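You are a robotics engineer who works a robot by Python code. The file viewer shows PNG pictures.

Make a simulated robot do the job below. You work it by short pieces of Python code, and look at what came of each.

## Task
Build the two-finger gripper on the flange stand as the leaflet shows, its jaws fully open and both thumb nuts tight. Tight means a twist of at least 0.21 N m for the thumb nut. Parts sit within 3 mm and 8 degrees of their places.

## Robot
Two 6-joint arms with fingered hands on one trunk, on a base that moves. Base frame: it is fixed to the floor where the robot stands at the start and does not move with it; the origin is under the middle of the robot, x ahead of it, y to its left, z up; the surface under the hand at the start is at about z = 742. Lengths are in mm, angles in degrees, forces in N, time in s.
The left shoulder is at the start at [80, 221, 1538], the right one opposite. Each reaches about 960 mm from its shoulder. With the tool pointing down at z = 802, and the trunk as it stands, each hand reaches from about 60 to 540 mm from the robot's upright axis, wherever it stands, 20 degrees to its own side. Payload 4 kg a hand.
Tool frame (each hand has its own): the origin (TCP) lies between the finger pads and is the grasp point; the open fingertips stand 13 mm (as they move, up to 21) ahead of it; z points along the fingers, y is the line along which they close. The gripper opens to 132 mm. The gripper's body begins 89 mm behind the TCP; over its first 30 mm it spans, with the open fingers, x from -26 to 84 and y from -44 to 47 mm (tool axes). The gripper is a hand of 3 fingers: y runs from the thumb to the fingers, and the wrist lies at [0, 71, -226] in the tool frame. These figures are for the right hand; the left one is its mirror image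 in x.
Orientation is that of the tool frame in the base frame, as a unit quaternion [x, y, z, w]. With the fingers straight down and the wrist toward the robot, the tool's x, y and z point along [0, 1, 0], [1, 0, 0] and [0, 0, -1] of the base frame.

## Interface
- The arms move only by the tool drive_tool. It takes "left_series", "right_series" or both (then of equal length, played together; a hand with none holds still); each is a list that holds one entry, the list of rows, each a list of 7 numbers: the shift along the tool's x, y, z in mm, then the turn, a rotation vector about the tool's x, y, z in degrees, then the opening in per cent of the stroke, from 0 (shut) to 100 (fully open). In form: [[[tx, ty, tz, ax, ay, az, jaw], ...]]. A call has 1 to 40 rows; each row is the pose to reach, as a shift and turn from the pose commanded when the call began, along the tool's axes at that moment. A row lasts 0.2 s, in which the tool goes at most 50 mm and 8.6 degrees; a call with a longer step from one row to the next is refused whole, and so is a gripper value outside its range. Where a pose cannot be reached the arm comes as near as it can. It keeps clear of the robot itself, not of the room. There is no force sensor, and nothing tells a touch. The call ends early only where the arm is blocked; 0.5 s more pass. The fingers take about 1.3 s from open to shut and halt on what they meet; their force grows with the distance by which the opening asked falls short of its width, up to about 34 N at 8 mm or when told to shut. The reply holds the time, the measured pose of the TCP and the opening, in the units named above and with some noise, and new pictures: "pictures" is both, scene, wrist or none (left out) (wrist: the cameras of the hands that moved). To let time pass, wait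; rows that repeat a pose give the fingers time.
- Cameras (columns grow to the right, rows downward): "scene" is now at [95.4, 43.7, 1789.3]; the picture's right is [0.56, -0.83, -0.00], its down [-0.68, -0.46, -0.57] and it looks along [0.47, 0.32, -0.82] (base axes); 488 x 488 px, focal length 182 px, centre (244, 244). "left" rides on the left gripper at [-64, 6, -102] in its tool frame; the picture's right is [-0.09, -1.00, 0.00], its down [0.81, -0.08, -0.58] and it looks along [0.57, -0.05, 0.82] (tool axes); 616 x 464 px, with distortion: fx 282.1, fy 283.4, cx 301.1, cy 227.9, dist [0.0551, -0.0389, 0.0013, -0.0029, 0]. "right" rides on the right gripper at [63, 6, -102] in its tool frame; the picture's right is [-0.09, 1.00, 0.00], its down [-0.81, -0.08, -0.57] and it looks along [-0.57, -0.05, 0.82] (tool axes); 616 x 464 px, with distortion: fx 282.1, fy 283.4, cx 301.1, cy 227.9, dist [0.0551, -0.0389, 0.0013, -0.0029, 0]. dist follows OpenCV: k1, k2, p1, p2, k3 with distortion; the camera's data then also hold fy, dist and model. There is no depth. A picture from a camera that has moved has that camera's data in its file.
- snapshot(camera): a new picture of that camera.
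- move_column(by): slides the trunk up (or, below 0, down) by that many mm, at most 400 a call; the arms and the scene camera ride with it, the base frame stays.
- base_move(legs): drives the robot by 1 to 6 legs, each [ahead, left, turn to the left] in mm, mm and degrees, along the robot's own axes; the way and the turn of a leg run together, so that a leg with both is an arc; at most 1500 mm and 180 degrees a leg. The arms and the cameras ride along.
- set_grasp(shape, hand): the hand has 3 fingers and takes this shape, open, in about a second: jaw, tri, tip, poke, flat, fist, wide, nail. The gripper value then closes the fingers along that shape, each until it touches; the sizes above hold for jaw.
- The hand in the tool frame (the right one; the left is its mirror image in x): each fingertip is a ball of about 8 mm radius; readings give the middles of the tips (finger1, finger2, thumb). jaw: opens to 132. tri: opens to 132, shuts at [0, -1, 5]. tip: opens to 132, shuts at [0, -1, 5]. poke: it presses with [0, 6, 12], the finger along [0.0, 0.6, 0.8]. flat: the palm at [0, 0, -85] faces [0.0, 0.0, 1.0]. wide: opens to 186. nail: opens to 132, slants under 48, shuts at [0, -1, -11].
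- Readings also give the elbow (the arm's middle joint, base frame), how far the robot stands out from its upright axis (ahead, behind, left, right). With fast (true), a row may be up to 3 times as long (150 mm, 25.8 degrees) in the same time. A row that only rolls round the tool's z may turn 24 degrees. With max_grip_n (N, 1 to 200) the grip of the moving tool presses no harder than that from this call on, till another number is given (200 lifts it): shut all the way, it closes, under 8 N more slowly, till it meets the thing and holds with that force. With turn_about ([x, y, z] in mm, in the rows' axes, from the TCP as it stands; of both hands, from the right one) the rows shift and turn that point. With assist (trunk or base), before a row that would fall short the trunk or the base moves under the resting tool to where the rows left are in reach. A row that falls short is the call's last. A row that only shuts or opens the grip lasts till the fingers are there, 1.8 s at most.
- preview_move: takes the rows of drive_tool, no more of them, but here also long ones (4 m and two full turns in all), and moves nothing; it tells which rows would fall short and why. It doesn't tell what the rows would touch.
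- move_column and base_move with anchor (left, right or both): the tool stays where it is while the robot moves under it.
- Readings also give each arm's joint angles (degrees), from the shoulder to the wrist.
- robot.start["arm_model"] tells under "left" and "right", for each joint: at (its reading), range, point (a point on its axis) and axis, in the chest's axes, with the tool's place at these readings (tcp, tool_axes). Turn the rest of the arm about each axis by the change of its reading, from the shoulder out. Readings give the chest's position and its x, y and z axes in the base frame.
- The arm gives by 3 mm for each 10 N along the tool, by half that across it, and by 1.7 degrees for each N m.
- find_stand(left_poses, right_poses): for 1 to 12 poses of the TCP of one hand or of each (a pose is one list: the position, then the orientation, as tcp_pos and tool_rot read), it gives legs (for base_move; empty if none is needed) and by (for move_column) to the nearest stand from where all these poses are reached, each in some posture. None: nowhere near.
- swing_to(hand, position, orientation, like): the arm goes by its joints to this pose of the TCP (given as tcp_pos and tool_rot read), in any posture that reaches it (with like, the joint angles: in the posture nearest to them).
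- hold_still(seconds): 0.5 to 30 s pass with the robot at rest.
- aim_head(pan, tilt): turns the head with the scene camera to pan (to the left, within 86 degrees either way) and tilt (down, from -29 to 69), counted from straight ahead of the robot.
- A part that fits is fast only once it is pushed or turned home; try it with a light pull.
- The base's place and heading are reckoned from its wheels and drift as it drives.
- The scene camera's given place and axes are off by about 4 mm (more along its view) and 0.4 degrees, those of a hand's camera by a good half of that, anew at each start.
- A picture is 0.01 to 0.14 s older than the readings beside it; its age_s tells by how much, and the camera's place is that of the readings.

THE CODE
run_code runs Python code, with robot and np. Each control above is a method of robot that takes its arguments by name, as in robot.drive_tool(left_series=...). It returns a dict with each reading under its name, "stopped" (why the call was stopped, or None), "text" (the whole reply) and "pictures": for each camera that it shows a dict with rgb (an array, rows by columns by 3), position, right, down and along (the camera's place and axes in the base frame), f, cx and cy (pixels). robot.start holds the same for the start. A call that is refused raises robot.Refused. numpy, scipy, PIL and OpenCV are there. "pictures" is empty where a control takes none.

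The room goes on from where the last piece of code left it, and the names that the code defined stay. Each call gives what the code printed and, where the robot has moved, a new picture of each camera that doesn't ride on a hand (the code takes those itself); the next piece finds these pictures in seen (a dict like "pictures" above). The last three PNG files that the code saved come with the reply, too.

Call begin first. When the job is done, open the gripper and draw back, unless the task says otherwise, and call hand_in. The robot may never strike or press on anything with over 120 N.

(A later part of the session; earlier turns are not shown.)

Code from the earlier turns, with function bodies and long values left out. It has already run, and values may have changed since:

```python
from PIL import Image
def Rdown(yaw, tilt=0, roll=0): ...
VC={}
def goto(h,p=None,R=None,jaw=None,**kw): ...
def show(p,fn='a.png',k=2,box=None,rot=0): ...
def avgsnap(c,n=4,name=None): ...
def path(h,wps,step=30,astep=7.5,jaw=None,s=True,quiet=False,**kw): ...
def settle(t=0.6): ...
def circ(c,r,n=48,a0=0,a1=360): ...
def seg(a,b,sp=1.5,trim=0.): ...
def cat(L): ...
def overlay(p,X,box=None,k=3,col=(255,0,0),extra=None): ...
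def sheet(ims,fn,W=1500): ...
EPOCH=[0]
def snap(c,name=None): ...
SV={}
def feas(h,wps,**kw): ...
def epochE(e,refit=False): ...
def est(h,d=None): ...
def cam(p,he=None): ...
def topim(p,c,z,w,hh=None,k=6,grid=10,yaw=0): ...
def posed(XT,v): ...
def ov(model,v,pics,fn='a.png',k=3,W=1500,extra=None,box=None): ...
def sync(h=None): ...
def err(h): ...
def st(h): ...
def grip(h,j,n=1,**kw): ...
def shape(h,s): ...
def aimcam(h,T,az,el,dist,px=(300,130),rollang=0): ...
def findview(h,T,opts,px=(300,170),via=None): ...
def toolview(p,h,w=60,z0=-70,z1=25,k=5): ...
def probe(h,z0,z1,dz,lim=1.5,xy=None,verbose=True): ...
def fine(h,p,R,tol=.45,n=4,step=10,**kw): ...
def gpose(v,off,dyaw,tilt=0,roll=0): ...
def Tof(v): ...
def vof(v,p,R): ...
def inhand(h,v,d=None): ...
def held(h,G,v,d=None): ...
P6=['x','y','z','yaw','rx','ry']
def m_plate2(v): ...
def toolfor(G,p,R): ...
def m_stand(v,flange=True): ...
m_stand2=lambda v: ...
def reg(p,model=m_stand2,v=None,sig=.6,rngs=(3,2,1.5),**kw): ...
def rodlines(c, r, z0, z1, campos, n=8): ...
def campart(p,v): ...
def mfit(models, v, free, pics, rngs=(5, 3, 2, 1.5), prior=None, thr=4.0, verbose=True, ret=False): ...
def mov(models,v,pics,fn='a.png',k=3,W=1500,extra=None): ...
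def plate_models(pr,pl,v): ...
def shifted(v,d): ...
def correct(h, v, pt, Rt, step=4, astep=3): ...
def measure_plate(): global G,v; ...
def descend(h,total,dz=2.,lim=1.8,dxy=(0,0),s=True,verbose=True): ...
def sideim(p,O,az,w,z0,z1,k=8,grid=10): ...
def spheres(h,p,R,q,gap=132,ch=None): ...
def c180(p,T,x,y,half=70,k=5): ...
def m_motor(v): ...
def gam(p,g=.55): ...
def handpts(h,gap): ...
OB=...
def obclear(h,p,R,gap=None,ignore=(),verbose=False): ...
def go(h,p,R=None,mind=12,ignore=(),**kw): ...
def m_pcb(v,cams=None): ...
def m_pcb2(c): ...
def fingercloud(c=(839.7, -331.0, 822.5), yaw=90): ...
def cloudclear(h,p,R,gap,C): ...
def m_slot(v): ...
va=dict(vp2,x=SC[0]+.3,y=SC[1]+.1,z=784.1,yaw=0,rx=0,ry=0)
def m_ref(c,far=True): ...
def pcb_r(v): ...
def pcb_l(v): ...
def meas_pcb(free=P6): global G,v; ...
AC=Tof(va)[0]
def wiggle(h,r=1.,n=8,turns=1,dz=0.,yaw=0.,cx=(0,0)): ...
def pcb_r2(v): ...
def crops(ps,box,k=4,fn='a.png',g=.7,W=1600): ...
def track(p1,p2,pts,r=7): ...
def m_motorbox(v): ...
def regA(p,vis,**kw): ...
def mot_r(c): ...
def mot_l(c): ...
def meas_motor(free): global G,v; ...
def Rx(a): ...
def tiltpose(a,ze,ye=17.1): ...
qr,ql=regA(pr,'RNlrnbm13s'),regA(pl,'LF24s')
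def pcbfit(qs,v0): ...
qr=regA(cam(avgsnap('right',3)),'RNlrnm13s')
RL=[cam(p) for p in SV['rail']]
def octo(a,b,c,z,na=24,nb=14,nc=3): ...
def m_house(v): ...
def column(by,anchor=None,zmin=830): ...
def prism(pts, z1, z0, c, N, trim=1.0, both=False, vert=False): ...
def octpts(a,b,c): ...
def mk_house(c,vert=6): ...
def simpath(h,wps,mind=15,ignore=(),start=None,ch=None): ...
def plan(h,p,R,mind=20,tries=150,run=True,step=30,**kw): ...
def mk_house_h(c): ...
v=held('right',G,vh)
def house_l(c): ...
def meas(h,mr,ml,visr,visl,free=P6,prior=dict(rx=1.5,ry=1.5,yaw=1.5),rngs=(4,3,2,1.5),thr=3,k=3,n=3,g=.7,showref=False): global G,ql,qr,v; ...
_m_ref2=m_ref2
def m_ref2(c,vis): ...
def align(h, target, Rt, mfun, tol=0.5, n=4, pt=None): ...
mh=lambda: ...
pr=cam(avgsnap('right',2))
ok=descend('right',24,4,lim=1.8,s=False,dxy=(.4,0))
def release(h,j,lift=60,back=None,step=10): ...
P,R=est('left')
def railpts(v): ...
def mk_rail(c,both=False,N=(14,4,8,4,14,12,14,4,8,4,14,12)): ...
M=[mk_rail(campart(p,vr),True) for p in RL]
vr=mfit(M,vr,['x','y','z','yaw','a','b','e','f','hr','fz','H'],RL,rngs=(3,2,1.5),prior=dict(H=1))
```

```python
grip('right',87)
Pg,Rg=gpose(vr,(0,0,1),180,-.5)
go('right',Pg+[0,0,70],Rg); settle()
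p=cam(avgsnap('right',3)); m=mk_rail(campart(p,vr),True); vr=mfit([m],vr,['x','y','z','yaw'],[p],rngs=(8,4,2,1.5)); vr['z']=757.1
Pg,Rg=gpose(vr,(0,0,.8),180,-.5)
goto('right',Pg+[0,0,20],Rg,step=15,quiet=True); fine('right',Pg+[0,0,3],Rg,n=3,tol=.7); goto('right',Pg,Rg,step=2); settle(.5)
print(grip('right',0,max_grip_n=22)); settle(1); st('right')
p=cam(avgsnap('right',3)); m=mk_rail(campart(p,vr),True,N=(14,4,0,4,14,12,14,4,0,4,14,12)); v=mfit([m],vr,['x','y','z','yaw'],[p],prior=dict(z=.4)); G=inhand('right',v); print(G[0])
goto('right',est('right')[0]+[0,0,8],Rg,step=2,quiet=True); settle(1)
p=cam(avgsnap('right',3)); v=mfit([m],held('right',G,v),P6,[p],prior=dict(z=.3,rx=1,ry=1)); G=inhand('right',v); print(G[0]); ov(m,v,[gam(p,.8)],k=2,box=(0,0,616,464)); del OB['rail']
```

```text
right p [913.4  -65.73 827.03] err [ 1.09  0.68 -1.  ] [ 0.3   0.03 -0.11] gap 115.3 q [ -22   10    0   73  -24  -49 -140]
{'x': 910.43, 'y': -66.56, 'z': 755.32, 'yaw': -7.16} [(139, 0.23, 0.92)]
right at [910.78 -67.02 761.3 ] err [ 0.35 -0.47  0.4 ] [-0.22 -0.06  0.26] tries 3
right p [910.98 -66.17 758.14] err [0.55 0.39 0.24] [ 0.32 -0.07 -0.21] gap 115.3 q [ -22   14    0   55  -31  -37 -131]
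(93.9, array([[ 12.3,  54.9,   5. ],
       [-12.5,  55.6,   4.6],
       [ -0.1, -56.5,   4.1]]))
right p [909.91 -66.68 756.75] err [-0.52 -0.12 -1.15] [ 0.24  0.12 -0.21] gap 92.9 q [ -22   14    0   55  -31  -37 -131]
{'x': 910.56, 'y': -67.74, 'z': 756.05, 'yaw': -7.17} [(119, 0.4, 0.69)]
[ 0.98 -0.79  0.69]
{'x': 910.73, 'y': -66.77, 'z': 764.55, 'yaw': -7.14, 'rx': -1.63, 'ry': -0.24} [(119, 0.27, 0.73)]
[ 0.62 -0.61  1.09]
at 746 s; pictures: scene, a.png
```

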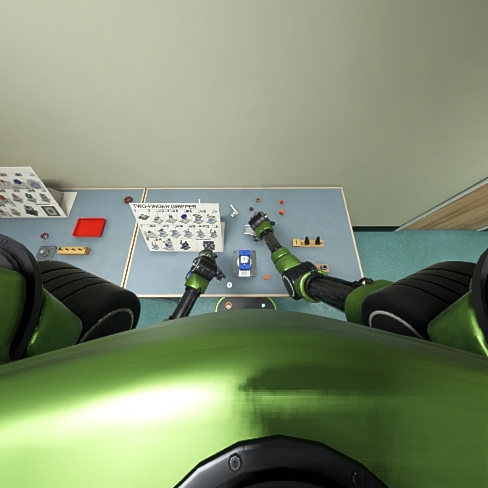

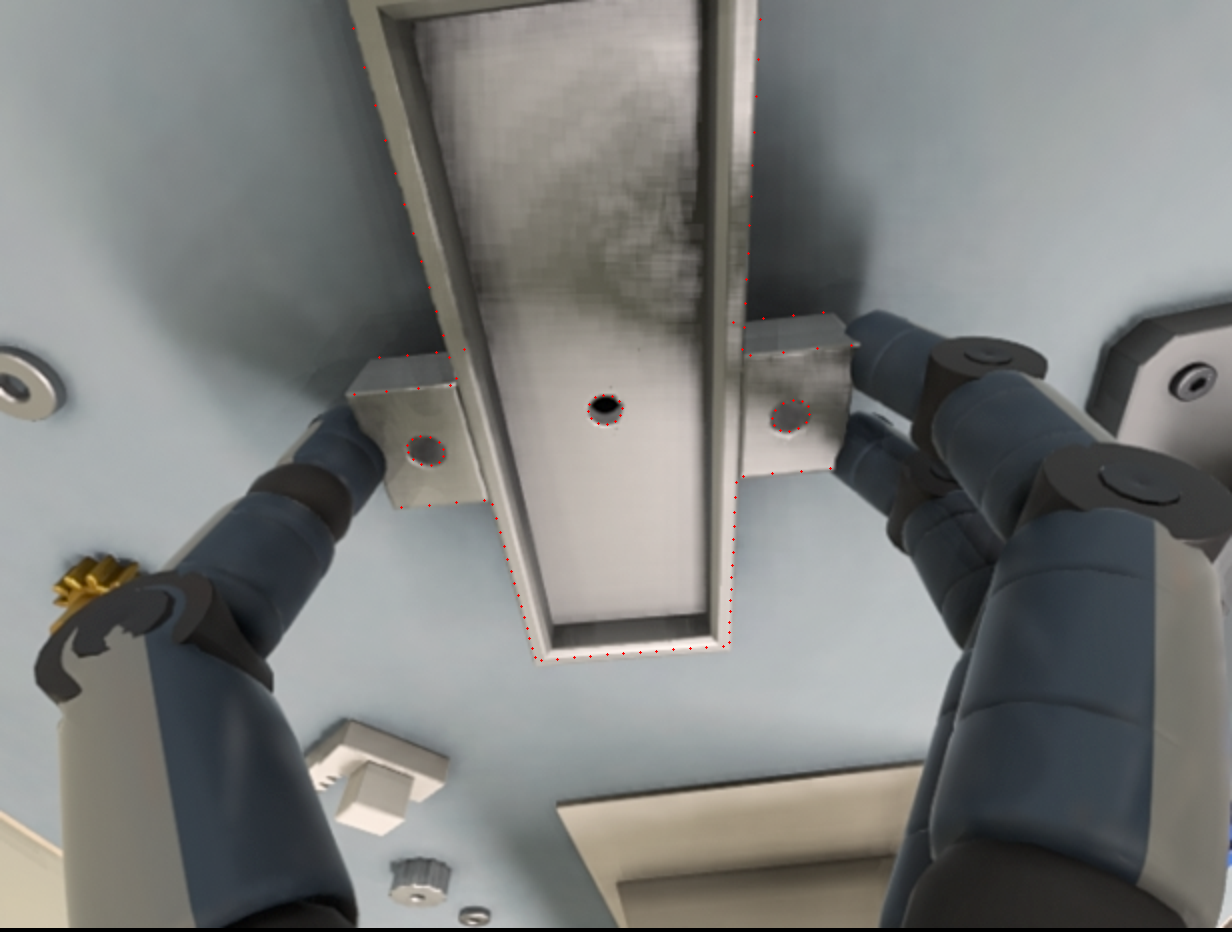

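```python
import inspect
print(st('right') if 'st' in globals() else None)
print(st('left'))
print(OB.keys())
print(v); print(G)
```

```text
right p [910.22 -66.08 765.64] err [0.31 0.59 0.89] [-0.23  0.01 -0.14] gap 92.9 q [ -23   13    0   58  -30  -39 -132]
None
left p [685.71 150.99 847.43] err [ 0.55 -0.46 -0.2 ] [-0.07  0.02 -0.02] gap 130.9 q [ -21  -31    0  112  -29  -50 -118]
None
dict_keys(['plate', 'rod1', 'rod2', 'stand', 'f1', 'f1b', 'f2', 'f2b', 'holder', 'cam', 'pad1', 'pad2', 'table', 'pcb', 'motor', 'shaft', 'housing'])
{'x': 910.730548984073, 'y': -66.7721706902975, 'z': 764.5479163582893, 'yaw': -7.136924933676822, 'rx': -1.6325718788731025, 'ry': -0.23863381048067478, 'a': 27.49757880746628, 'b': 75.29701762782754, 'e': 49.26278791072861, 'f': 14.602186064876896, 'H': 15.948540052238464, 'hr': 3.772679561802814, 'fz': -9.5324252437256}
(array([ 0.62, -0.61,  1.09]), array([[-0.  , -1.  , -0.02],
       [-1.  ,  0.  ,  0.01],
       [-0.01,  0.02, -1.  ]]))
at 746 s; pictures: none, as the robot has not moved
```

```python
a=snap('right'); b=snap('left'); s=snap('scene')
sheet([Image.fromarray(a['rgb']),Image.fromarray(b['rgb']),Image.fromarray(s['rgb']).resize((976,976))],'a.png',1300)
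```

```text
at 746 s; pictures: a.png
```

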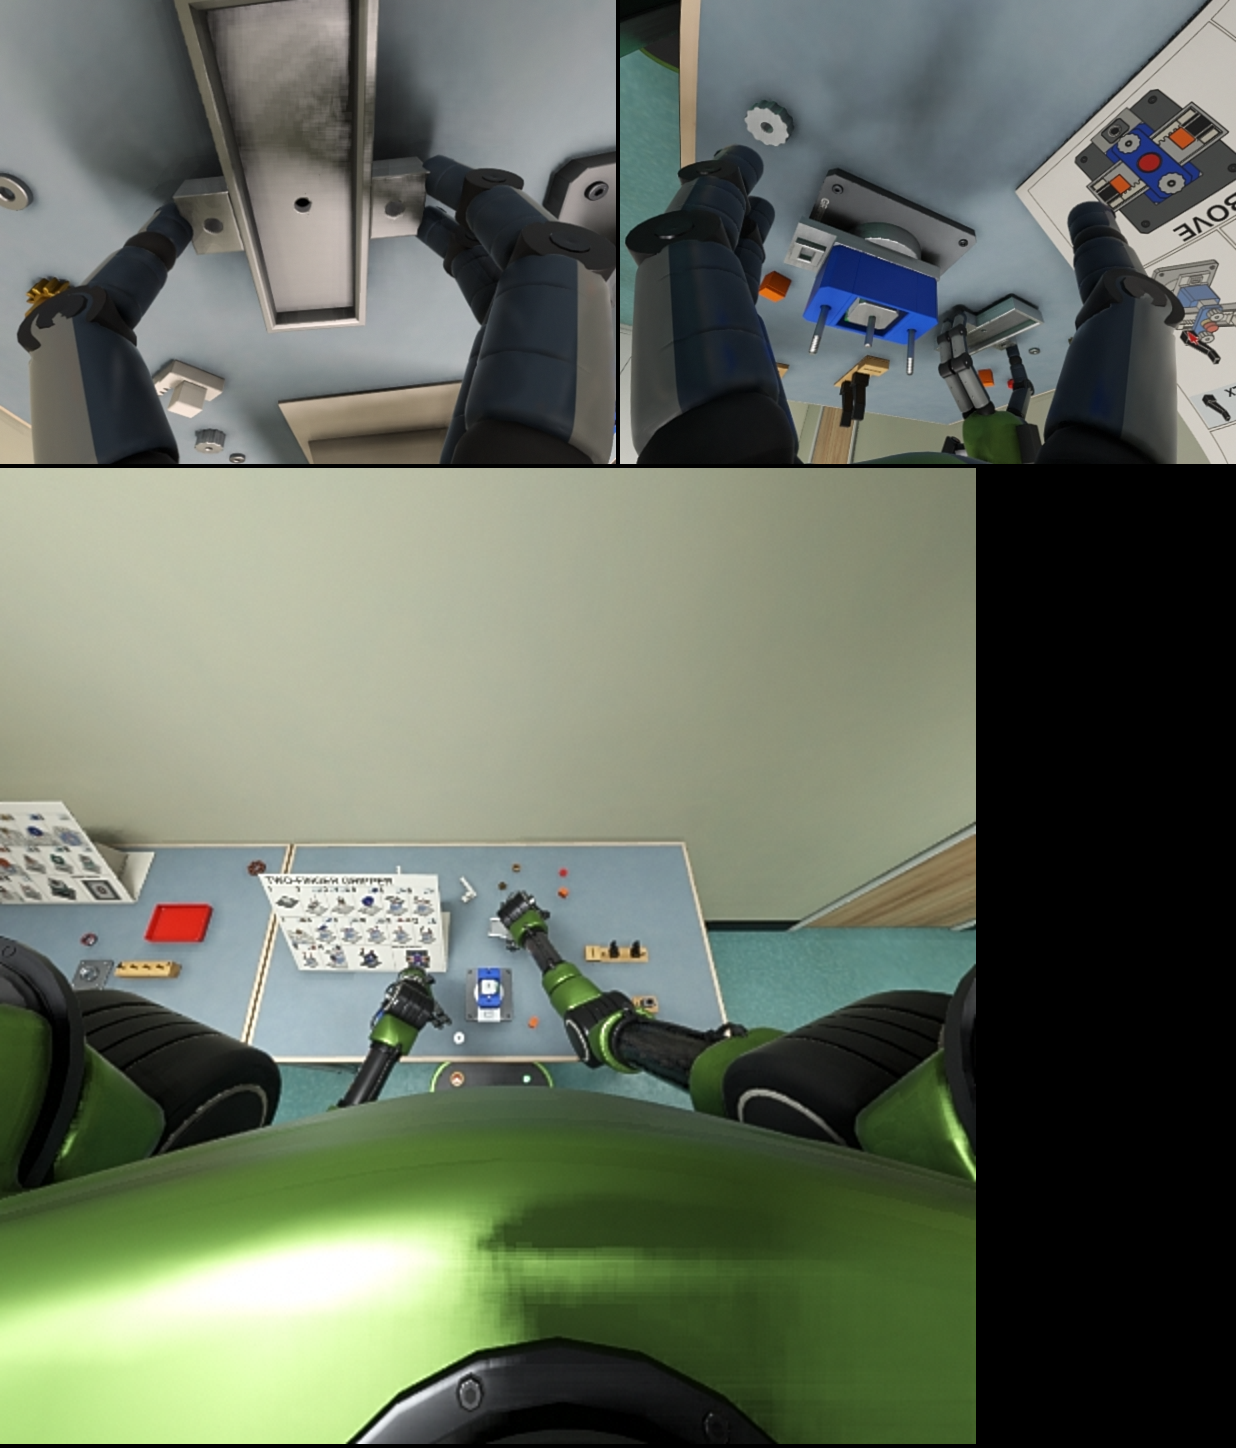

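```python
P,R=aimcam('left',AC+[0,0,68],105,14,250,(300,330)); print(P)
plan('left',P,R)
p,R=est('right')
tp,tR=toolfor(G,AC+[0,0,84+v['H']],np.eye(3)); print(tp)
print(feas('right',[([p[0],p[1],885],R),(tp,tR)]))
```

```text
[678.17 151.72 841.27]
Traceback (most recent call last):
  File "code107", line 2, in <module>
    plan('left',P,R)
    ~~~~^^^^^^^^^^^^
  File "code93", line 50, in plan
    raise RuntimeError(('no path',why))
RuntimeError: ('no path', {'limit': 116, 'jump': 11, 'leaflet': 11, 'obstacle': 5, 'body': 8})
at 746 s; pictures: none, as the robot has not moved
```

```python
X,r=handpts('left',131); pl_,Rl_=est('left'); X=X@Rl_.T+pl_
d=np.c_[np.maximum(668-X[:,0],X[:,0]-950),np.maximum(-100-X[:,1],X[:,1]-88)]
print((np.linalg.norm(np.maximum(d,0),axis=1)-r).min())
p,R=est('right')
tp,tR=toolfor(G,AC+[0,0,84+v['H']],np.eye(3)); print(tp)
m=feas('right',[([p[0],p[1],885],R),(tp,tR)]); print(m)
if m>1:
    path('right',[([p[0],p[1],885],R)],step=15)
    path('right',[(tp,tR)],step=15,astep=4); settle(.5)
    NR=(14,4,0,4,14,12,14,4,0,4,14,12)
    a=avgsnap('right',2); b=avgsnap('left',2)
    v=held('right',G,v)
    sheet([overlay(cam(q),posed(mk_rail(campart(cam(q),v),True)(v),v)[0],k=2) for q in (a,b)],'a.png',1300)
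    show(a,'b.png')
```

```text
28.72699556025185
[717.85  10.97 885.16]
27.499903044373383
right p [910.01 -66.9  884.69] err [-0.21 -0.82 -0.31] [ 0.05  0.01 -0.06] gap 92.9 q [ -22    8    0   85  -22  -59 -145]
right p [717.54  10.44 886.85] err [-0.31 -0.53  1.69] [ 0.13 -0.22  0.32] gap 92.9 q [ -48  -12    0  106  -30  -68 -127]
at 752 s; pictures: scene, a.png, b.png
```

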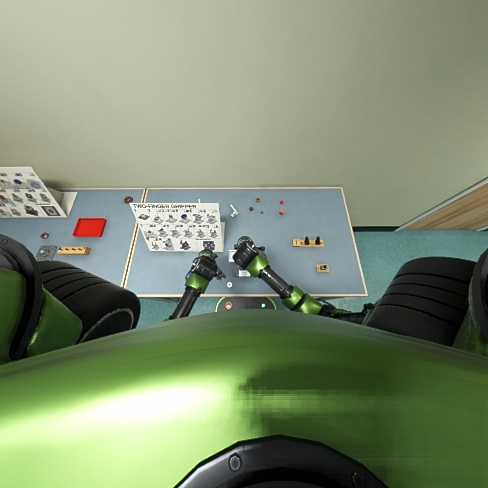

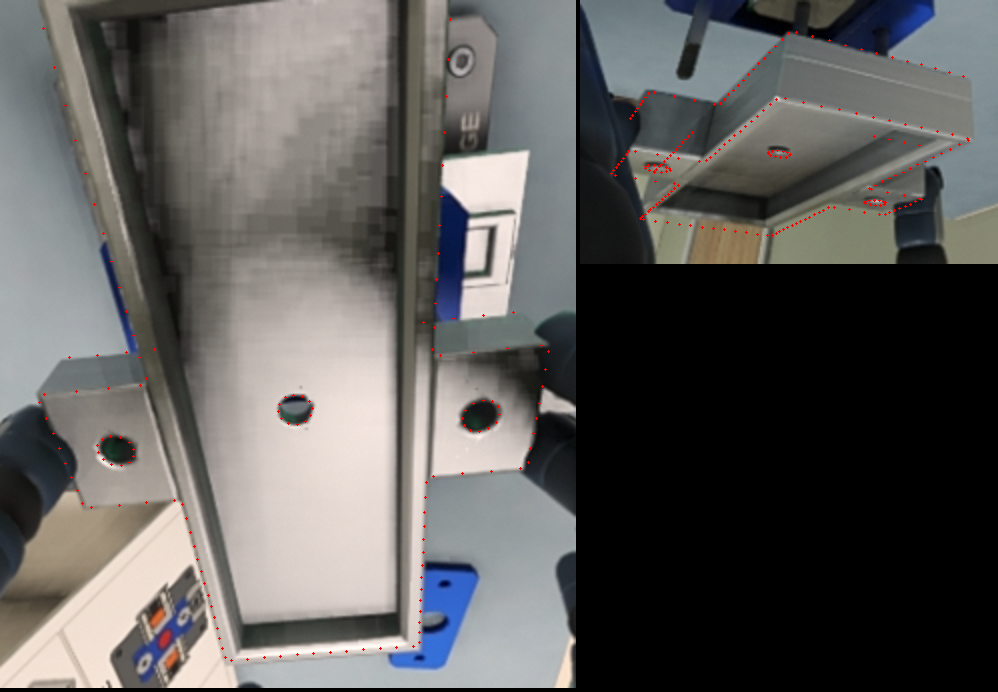

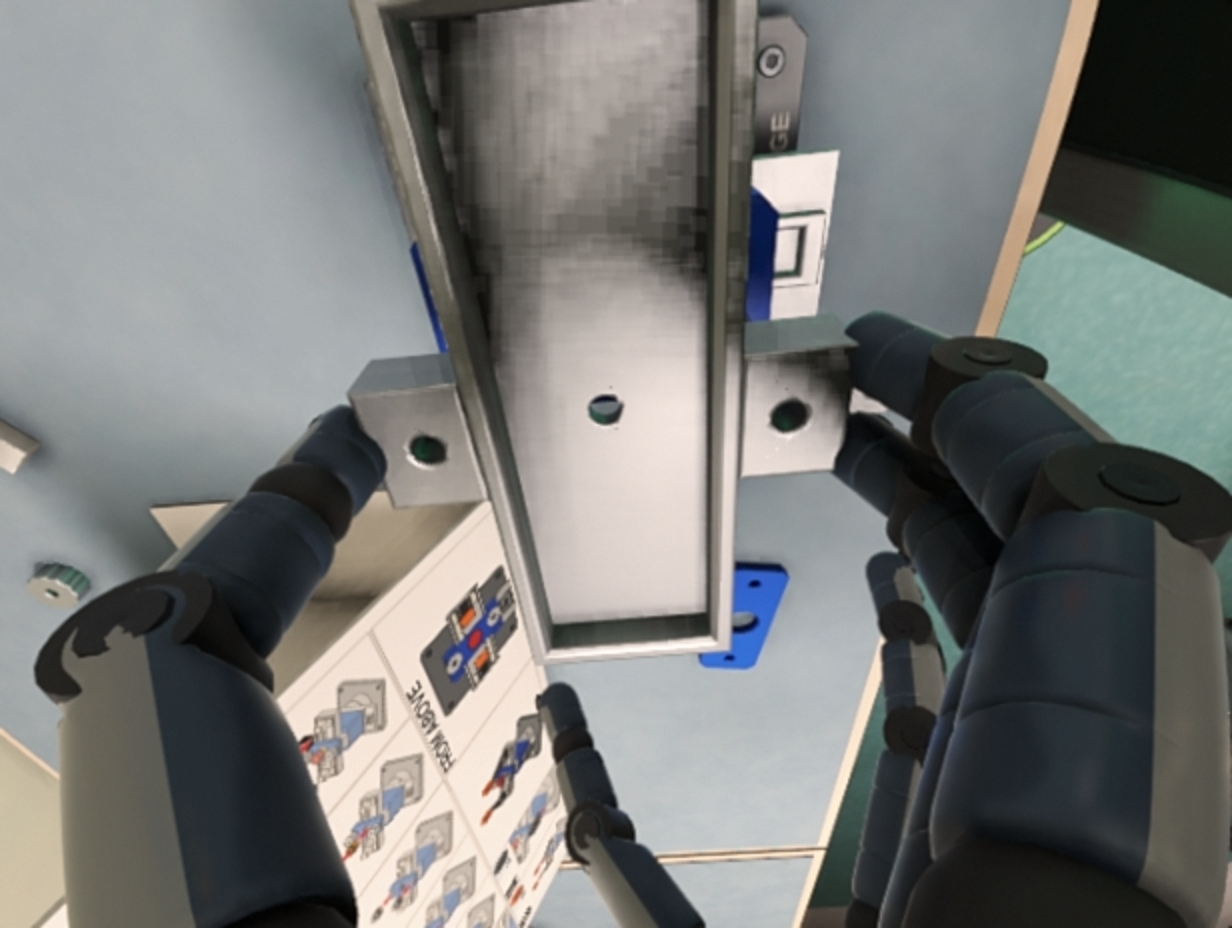

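```python
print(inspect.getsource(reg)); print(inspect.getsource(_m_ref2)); print('last shifts',qr['shift'],ql['shift'])
a=cam(avgsnap('right',3)); b=cam(avgsnap('left',3))
v=held('right',G,v)
v=mfit([mk_rail(campart(a,v),True,NR)],v,P6,[a],rngs=(4,3,2,1.5),prior=dict(rx=2,ry=2,yaw=2),thr=3)
ql=regA(b,'Lb34e')
sheet([overlay(gam(ql,.7),np.r_[posed(m_ref2(campart(ql,va),'Lb34e')(va),va)[0],posed(mk_rail(campart(ql,v),True)(v),v)[0]],k=4)],'a.png')
```

```text
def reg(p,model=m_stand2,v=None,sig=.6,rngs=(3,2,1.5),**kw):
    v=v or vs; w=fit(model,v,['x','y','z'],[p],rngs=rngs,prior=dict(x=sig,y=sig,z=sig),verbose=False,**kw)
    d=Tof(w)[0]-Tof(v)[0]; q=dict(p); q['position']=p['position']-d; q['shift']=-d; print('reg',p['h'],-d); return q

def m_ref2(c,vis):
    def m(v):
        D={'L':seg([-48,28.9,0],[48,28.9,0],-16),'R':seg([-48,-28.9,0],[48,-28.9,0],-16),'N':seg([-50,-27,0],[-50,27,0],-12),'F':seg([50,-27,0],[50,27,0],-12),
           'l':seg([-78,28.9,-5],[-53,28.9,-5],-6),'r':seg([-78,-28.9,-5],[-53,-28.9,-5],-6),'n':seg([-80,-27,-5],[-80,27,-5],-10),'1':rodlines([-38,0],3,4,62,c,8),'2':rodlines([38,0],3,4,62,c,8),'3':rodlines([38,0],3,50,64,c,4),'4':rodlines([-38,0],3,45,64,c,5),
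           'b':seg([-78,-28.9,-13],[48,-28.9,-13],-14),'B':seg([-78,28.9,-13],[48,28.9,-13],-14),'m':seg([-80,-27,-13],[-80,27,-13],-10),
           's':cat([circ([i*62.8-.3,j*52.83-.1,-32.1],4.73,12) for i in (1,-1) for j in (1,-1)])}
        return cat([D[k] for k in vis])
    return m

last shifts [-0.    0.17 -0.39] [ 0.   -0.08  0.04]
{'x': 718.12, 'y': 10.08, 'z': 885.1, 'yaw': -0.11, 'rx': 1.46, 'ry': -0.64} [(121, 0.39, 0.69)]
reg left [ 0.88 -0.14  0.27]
at 752 s; pictures: a.png
```

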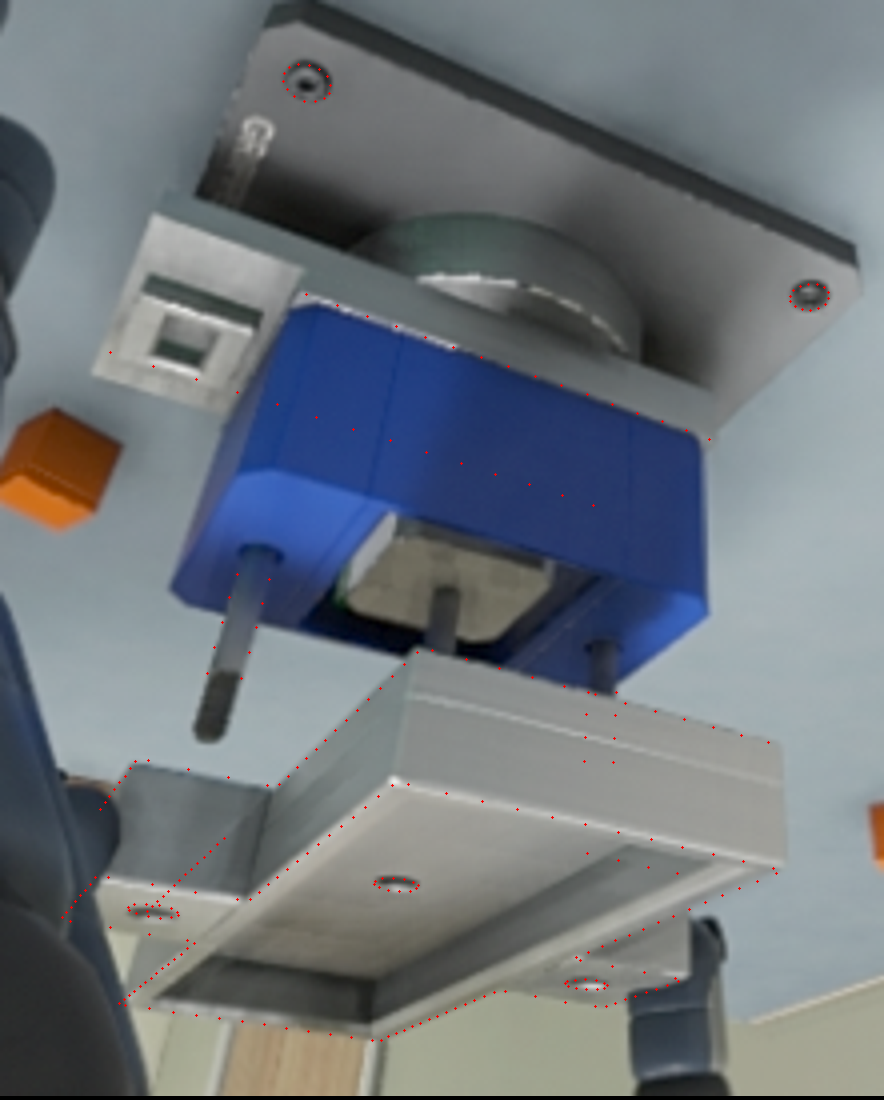

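```python
def meas1(h,mr,ml,vis,free=P6,prior=dict(rx=1.5,ry=1.5,yaw=1.5),rngs=(4,3,2,1.5),thr=3,k=3,n=3,g=.7,regown=None):
    # the holding hand's picture goes by kinematics alone, the other hand's picture is tied to the base plate
    global v,G,qr,ql
    qr=cam(avgsnap('right',n)); ql=cam(avgsnap('left',n))
    if h=='right': ql=regA(ql,vis)
    else: qr=regA(qr,vis)
    v=held(h,G,v); M=[mr(campart(qr,v)),ml(campart(ql,v))]
    v=mfit(M,v,free,[qr,ql],rngs=rngs,prior=prior,thr=thr); G=inhand(h,v)
    c,R=Tof(v); print('top rel',c-AC,'bottom rel',c+R@[0,0,-v['H']]-AC); mov(M,v,[gam(qr,g),gam(ql,g)],k=k)
def rail_left(c):
    def m(v):
        a,b,e,f,H=v['a'],v['b'],v['e'],v['f'],v['H']
        return cat([seg([-a,b,0],[a,b,0],-10,2),seg([-a,b,-H],[a,b,-H],-10,2),seg([-a,f,-H],[-a,b,-H],-10,2),seg([-a,f,0],[-a,b,0],-10,2),seg([a,b,0],[a,b,-H],-5,1.5),seg([-a,b,0],[-a,b,-H],-5,1.5),
                    seg([-e,f,-H],[-a,f,-H],-5,1.5),seg([-e,f,0],[-a,f,0],-5,1.5),seg([a,f,0],[a,b,0],-10,2),seg([-a,-b,0],[a,-b,0],-8,2),seg([-a,f,0],[-a,f,-H],-4,1.5)])
    return m
G=inhand('right',v)
mf=lambda: meas1('right',lambda c:mk_rail(c,True,NR),rail_left,'LB4e',k=2)
mf()
align('right',[0,0.2,79.5],np.eye(3),mf,tol=.45)
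```

```text
reg left [ 0.88 -0.23  0.36]
{'x': 717.98, 'y': 10.2, 'z': 884.96, 'yaw': 0.01, 'rx': 1.37, 'ry': -0.65} [(122, 0.43, 0.66), (80, 0.41, 0.6)]
top rel [ -0.46  -0.18 100.86] bottom rel [-0.28  0.2  84.92]
reg left [ 0.9  -0.39  0.47]
{'x': 719.05, 'y': 11.1, 'z': 879.15, 'yaw': 0.09, 'rx': 0.22, 'ry': 0.14} [(117, 0.5, 0.58), (81, 0.56, 0.53)]
top rel [ 0.61  0.72 95.05] bottom rel [ 0.57  0.78 79.1 ]
reg left [ 0.84 -0.28  0.41]
{'x': 718.31, 'y': 9.94, 'z': 878.88, 'yaw': 0.02, 'rx': -0.31, 'ry': 0.04} [(118, 0.48, 0.57), (78, 0.42, 0.68)]
top rel [-0.13 -0.44 94.78] bottom rel [-0.14 -0.53 78.83]
reg left [ 0.85 -0.31  0.43]
{'x': 718.0, 'y': 11.35, 'z': 879.61, 'yaw': -0.5, 'rx': 0.17, 'ry': 0.29} [(117, 0.48, 0.61), (77, 0.5, 0.52)]
top rel [-0.43  0.97 95.51] bottom rel [-0.51  1.01 79.56]
reg left [ 0.88 -0.41  0.44]
{'x': 717.53, 'y': 10.57, 'z': 879.53, 'yaw': 0.17, 'rx': 0.11, 'ry': -0.25} [(116, 0.47, 0.56), (81, 0.42, 0.6)]
top rel [-0.9   0.19 95.43] bottom rel [-0.83  0.22 79.49]
aligned [-0.83  0.02 -0.01] 0.33
at 757 s; pictures: scene, a.png
```

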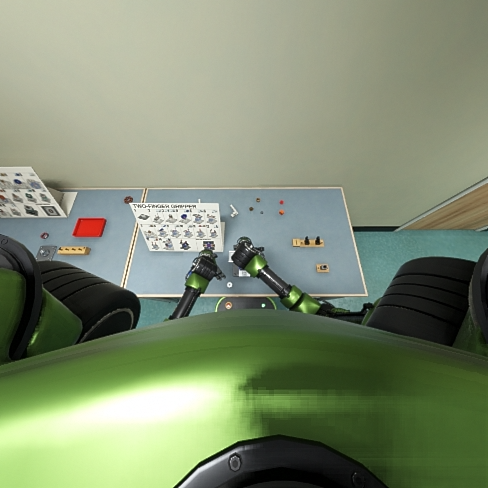

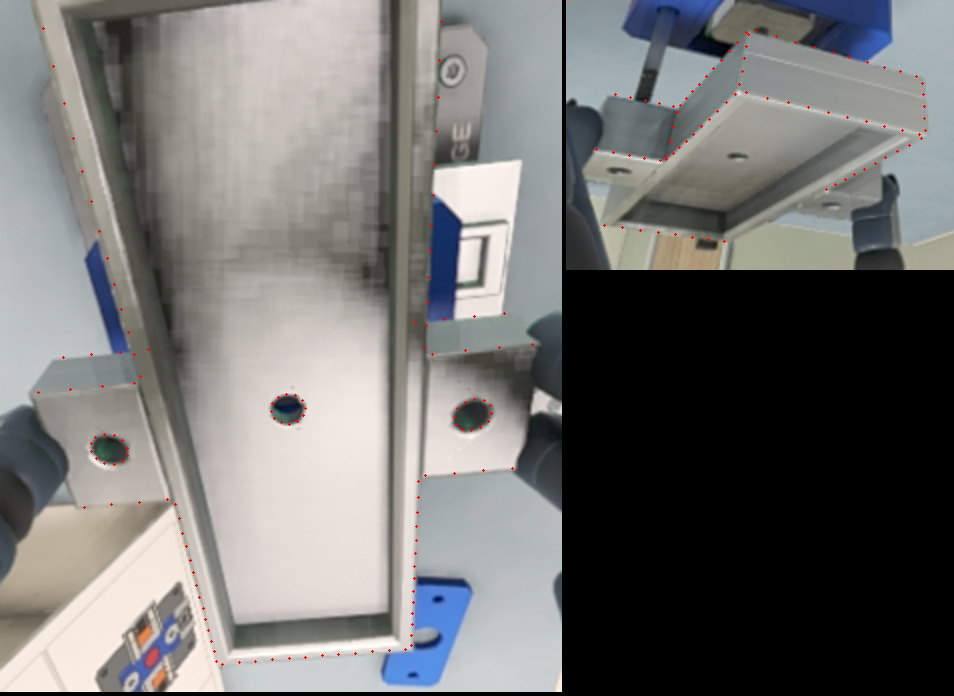

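```python
ok=descend('right',12,2,1.8,dxy=(.7,0)); print(ok); mf()
```

```text
down 2.0 z 880.46 err [0.47 1.22 1.26] [ 0.18  0.02 -0.07] 92.9
down 4.0 z 878.1 err [ 0.3  -0.21  0.9 ] [ 0.07  0.04 -0.1 ] 92.9
down 6.0 z 875.7 err [0.81 0.27 0.5 ] [ 0.08 -0.01 -0.06] 92.9
down 8.0 z 873.22 err [ 1.07 -0.88  0.02] [ 0.03  0.08 -0.19] 92.8
down 10.0 z 872.06 err [0.52 0.07 0.86] [ 0.07  0.02 -0.04] 92.8
down 12.0 z 869.65 err [ 0.32 -0.11  0.45] [ 0.08  0.04 -0.13] 92.8
True
reg left [ 0.83 -0.39  0.45]
{'x': 718.52, 'y': 10.59, 'z': 867.82, 'yaw': 0.06, 'rx': 0.12, 'ry': -0.28} [(116, 0.39, 0.64), (79, 0.35, 0.68)]
top rel [ 0.08  0.21 83.72] bottom rel [ 0.16  0.25 67.77]
at 764 s; pictures: scene, a.png
```

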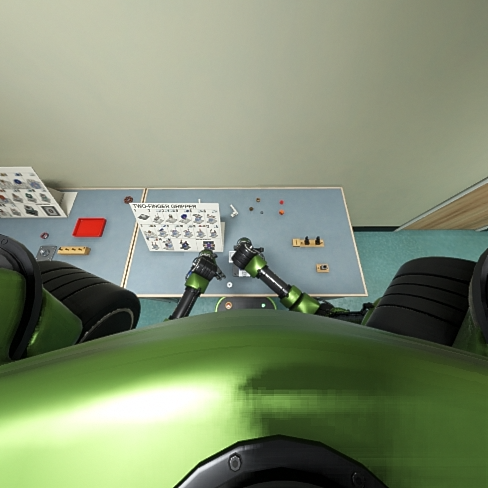

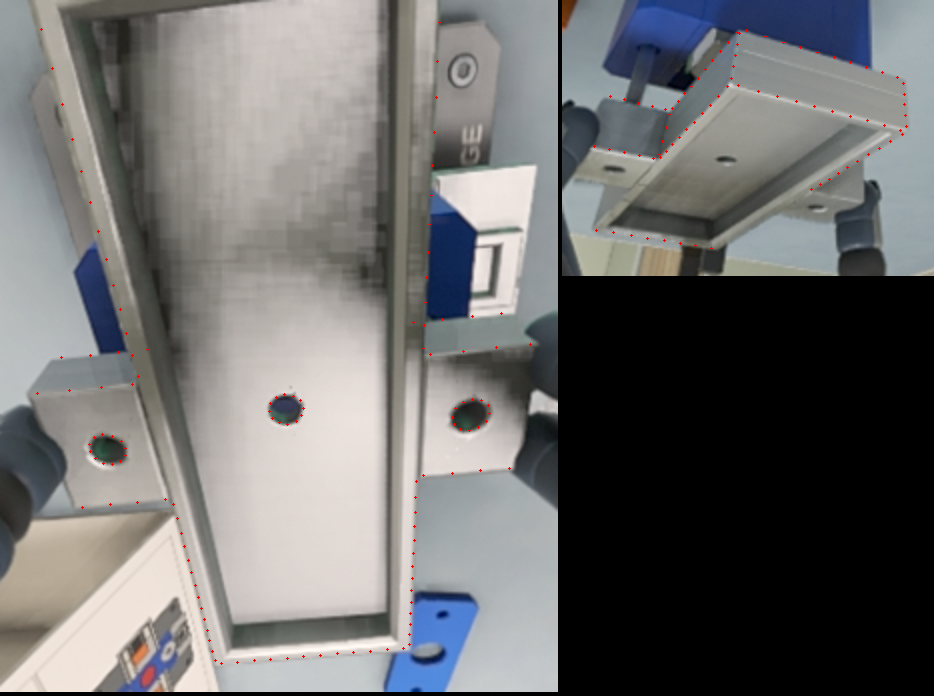

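```python
ok=descend('right',30,2,2.0,s=False); print(ok); mf()
```

```text
down 2.0 z 868.43 err [ 0.59 -0.63  1.23] [ 0.06  0.06 -0.12] 92.8
down 4.0 z 866.04 err [0.3  0.52 0.84] [ 0.07  0.   -0.08] 92.8
down 6.0 z 863.61 err [0.41 0.1  0.41] [ 0.09  0.04 -0.06] 92.8
down 8.0 z 861.87 err [ 0.87 -0.41  0.67] [ 0.11 -0.01 -0.16] 92.8
down 10.0 z 859.43 err [ 0.99 -0.42  0.23] [ 0.07  0.01 -0.16] 92.8
down 12.0 z 857.57 err [ 0.7  -0.5   0.37] [ 0.1   0.11 -0.1 ] 92.8
down 14.0 z 855.8 err [ 1.12 -0.28  0.6 ] [ 0.14  0.06 -0.11] 92.8
down 16.0 z 853.45 err [ 0.87 -1.21  0.25] [ 0.01  0.02 -0.1 ] 92.9
down 18.0 z 851.62 err [ 0.32 -1.07  0.42] [ 0.05  0.04 -0.13] 92.5
down 20.0 z 849.77 err [ 1.19 -0.13  0.57] [ 0.08 -0.   -0.12] 92.5
down 22.0 z 847.99 err [ 0.87 -1.13  0.79] [ 0.04  0.03 -0.07] 92.5
down 24.0 z 846.25 err [ 0.87 -0.95  1.05] [ 0.13 -0.   -0.14] 92.5
down 26.0 z 843.15 err [ 0.54 -1.62 -0.05] [-0.04  0.09 -0.06] 92.5
down 28.0 z 842.56 err [0.39 0.19 1.36] [ 0.14  0.03 -0.11] 92.5
down 30.0 z 841.79 err [ 0.65 -0.44  2.59] [ 0.1  -0.23 -0.09] 91.8
False
reg left [ 0.69 -0.16  0.43]
{'x': 718.69, 'y': 10.39, 'z': 839.88, 'yaw': 0.16, 'rx': -0.41, 'ry': -0.01} [(112, 0.4, 0.64), (79, 0.5, 0.53)]
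top rel [ 0.25  0.01 55.78] bottom rel [ 0.25 -0.1  39.83]
at 783 s; pictures: scene, a.png
```

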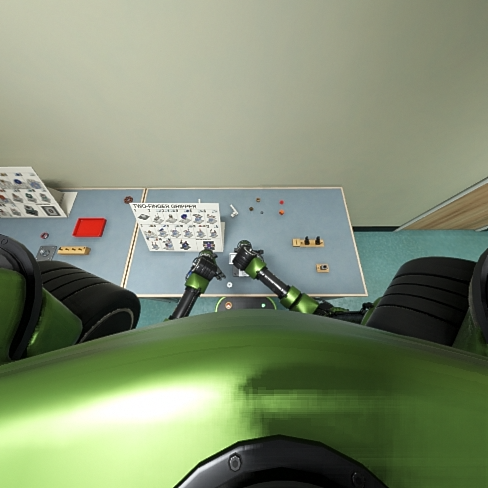

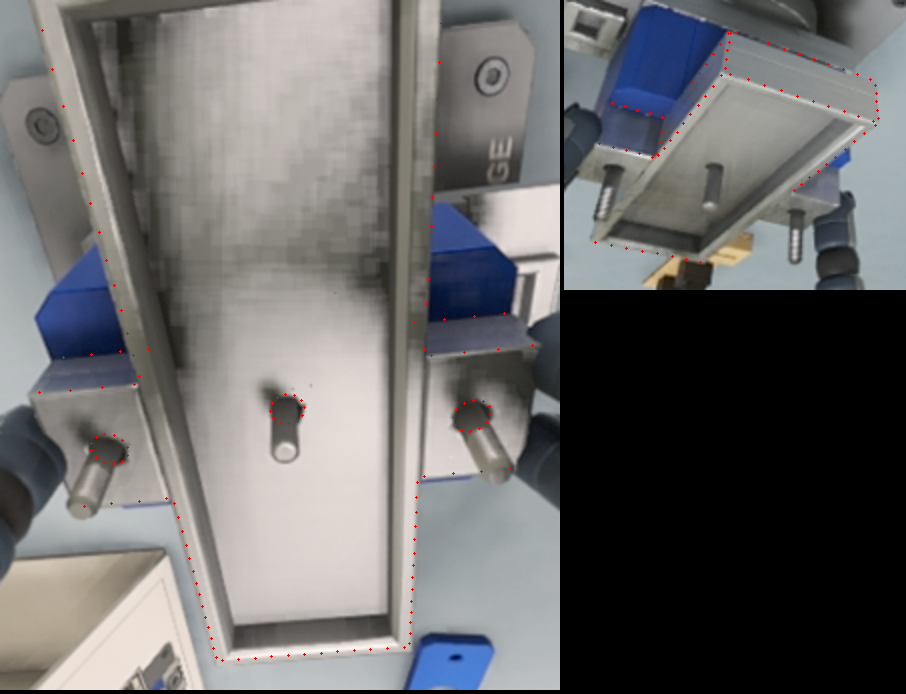

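```python
release('right',88,60)
qr=regA(cam(avgsnap('right',3)),'S34n'); ql=regA(cam(avgsnap('left',3)),'LB4e')
vr=dict(v); M=[mk_rail(campart(qr,vr),True),rail_left(campart(ql,vr))]
vr=mfit(M,vr,P6+['a','b'],[qr,ql],rngs=(4,3,2,1.5),thr=3); print(Tof(vr)[0]-AC); mov(M,vr,[gam(qr,.7),gam(ql,.7)],k=3)
OB['rail']=(690,747,-66,86,840.2); OB['ears']=(668,769,-5,26,840.2)
show(qr,'b.png')
```

```text
right p [719.89  11.1  902.2 ] err [ 2.03 -0.    0.71] [ 0.09 -0.05 -0.09] gap 114.8 q [ -48  -11    0  108  -30  -71 -129]
reg right [-0.89 -0.02  0.  ]
reg left [ 0.82 -0.24  0.46]
{'x': 717.95, 'y': 10.64, 'z': 840.13, 'yaw': 0.25, 'rx': -0.07, 'ry': -0.19, 'a': 27.58, 'b': 75.77} [(139, 0.31, 0.78), (82, 0.29, 0.7)]
[-0.49  0.26 56.03]
at 789 s; pictures: scene, a.png, b.png
```

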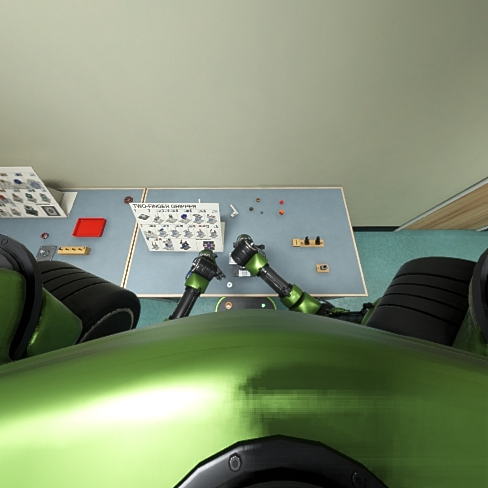

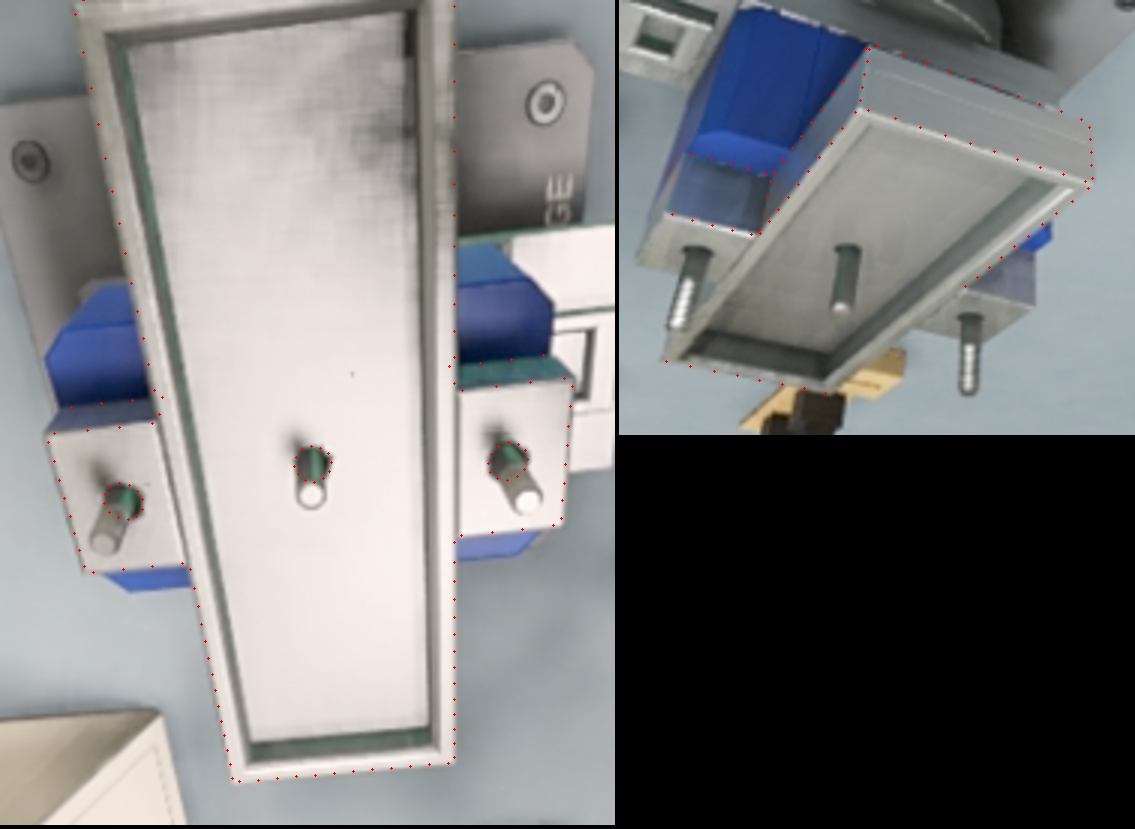

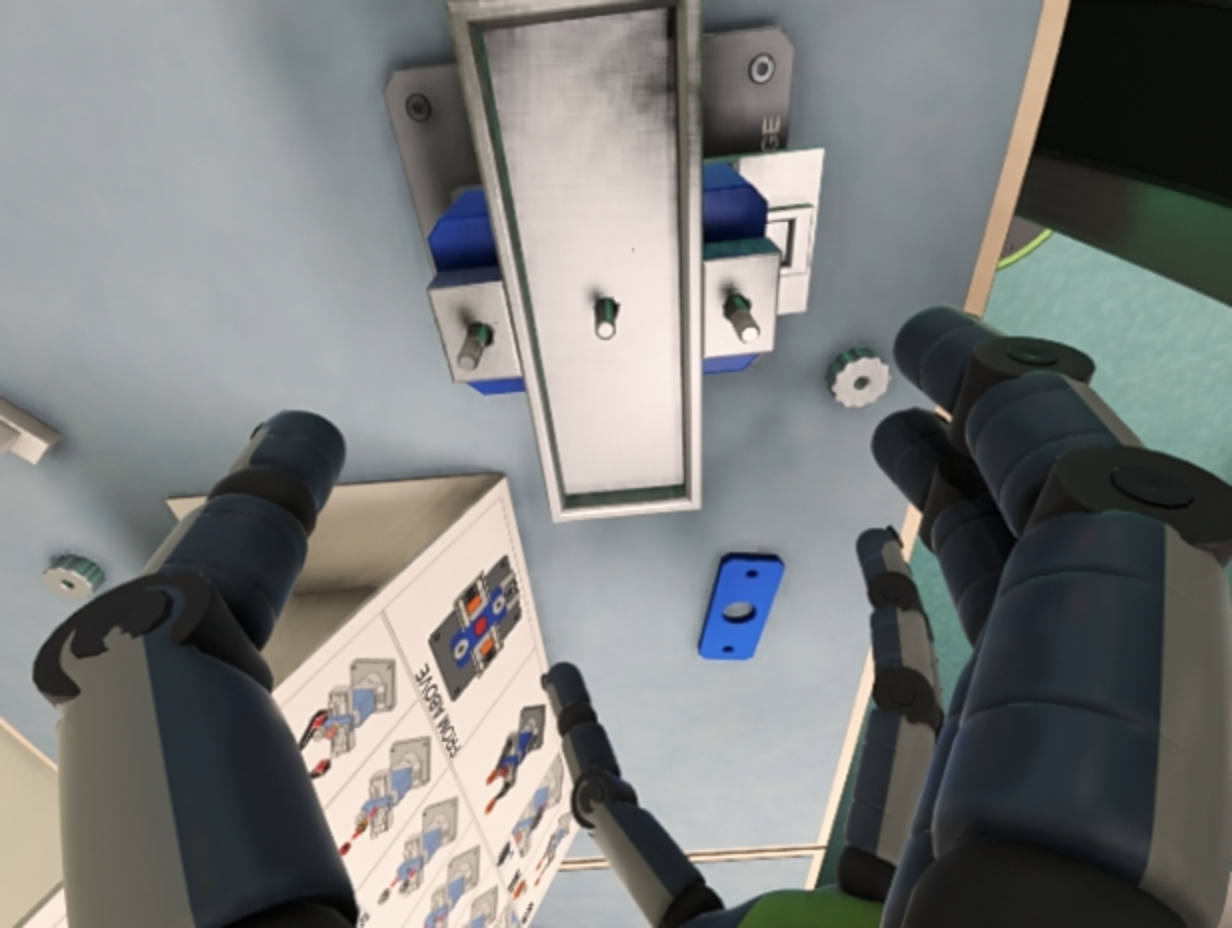

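```python
ims=[topim(gam(qr,.8),Tof(vr)[0],840.1,80,55,k=7)]
sheet(ims,'a.png')
print({k:len(x) for k,x in SV.items()})
ims=[]
for p in SV['rack']:
    ims.append(topim(gam(cam(p),.9),(1040,60),751,60,60,k=5))
for p in SV['rack2']:
    ims.append(topim(gam(cam(p),.9),(1080,318),751,60,60,k=5))
sheet(ims,'b.png',1850)
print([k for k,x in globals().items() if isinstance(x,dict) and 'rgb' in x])
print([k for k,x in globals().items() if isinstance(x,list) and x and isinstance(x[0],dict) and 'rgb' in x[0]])
```

```text
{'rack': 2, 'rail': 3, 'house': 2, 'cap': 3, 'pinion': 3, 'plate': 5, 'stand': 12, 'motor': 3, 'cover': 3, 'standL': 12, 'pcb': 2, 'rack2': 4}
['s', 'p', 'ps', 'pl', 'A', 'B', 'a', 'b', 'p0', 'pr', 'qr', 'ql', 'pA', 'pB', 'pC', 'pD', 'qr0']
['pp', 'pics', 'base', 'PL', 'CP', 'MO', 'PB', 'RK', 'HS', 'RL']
at 789 s; pictures: a.png, b.png
```

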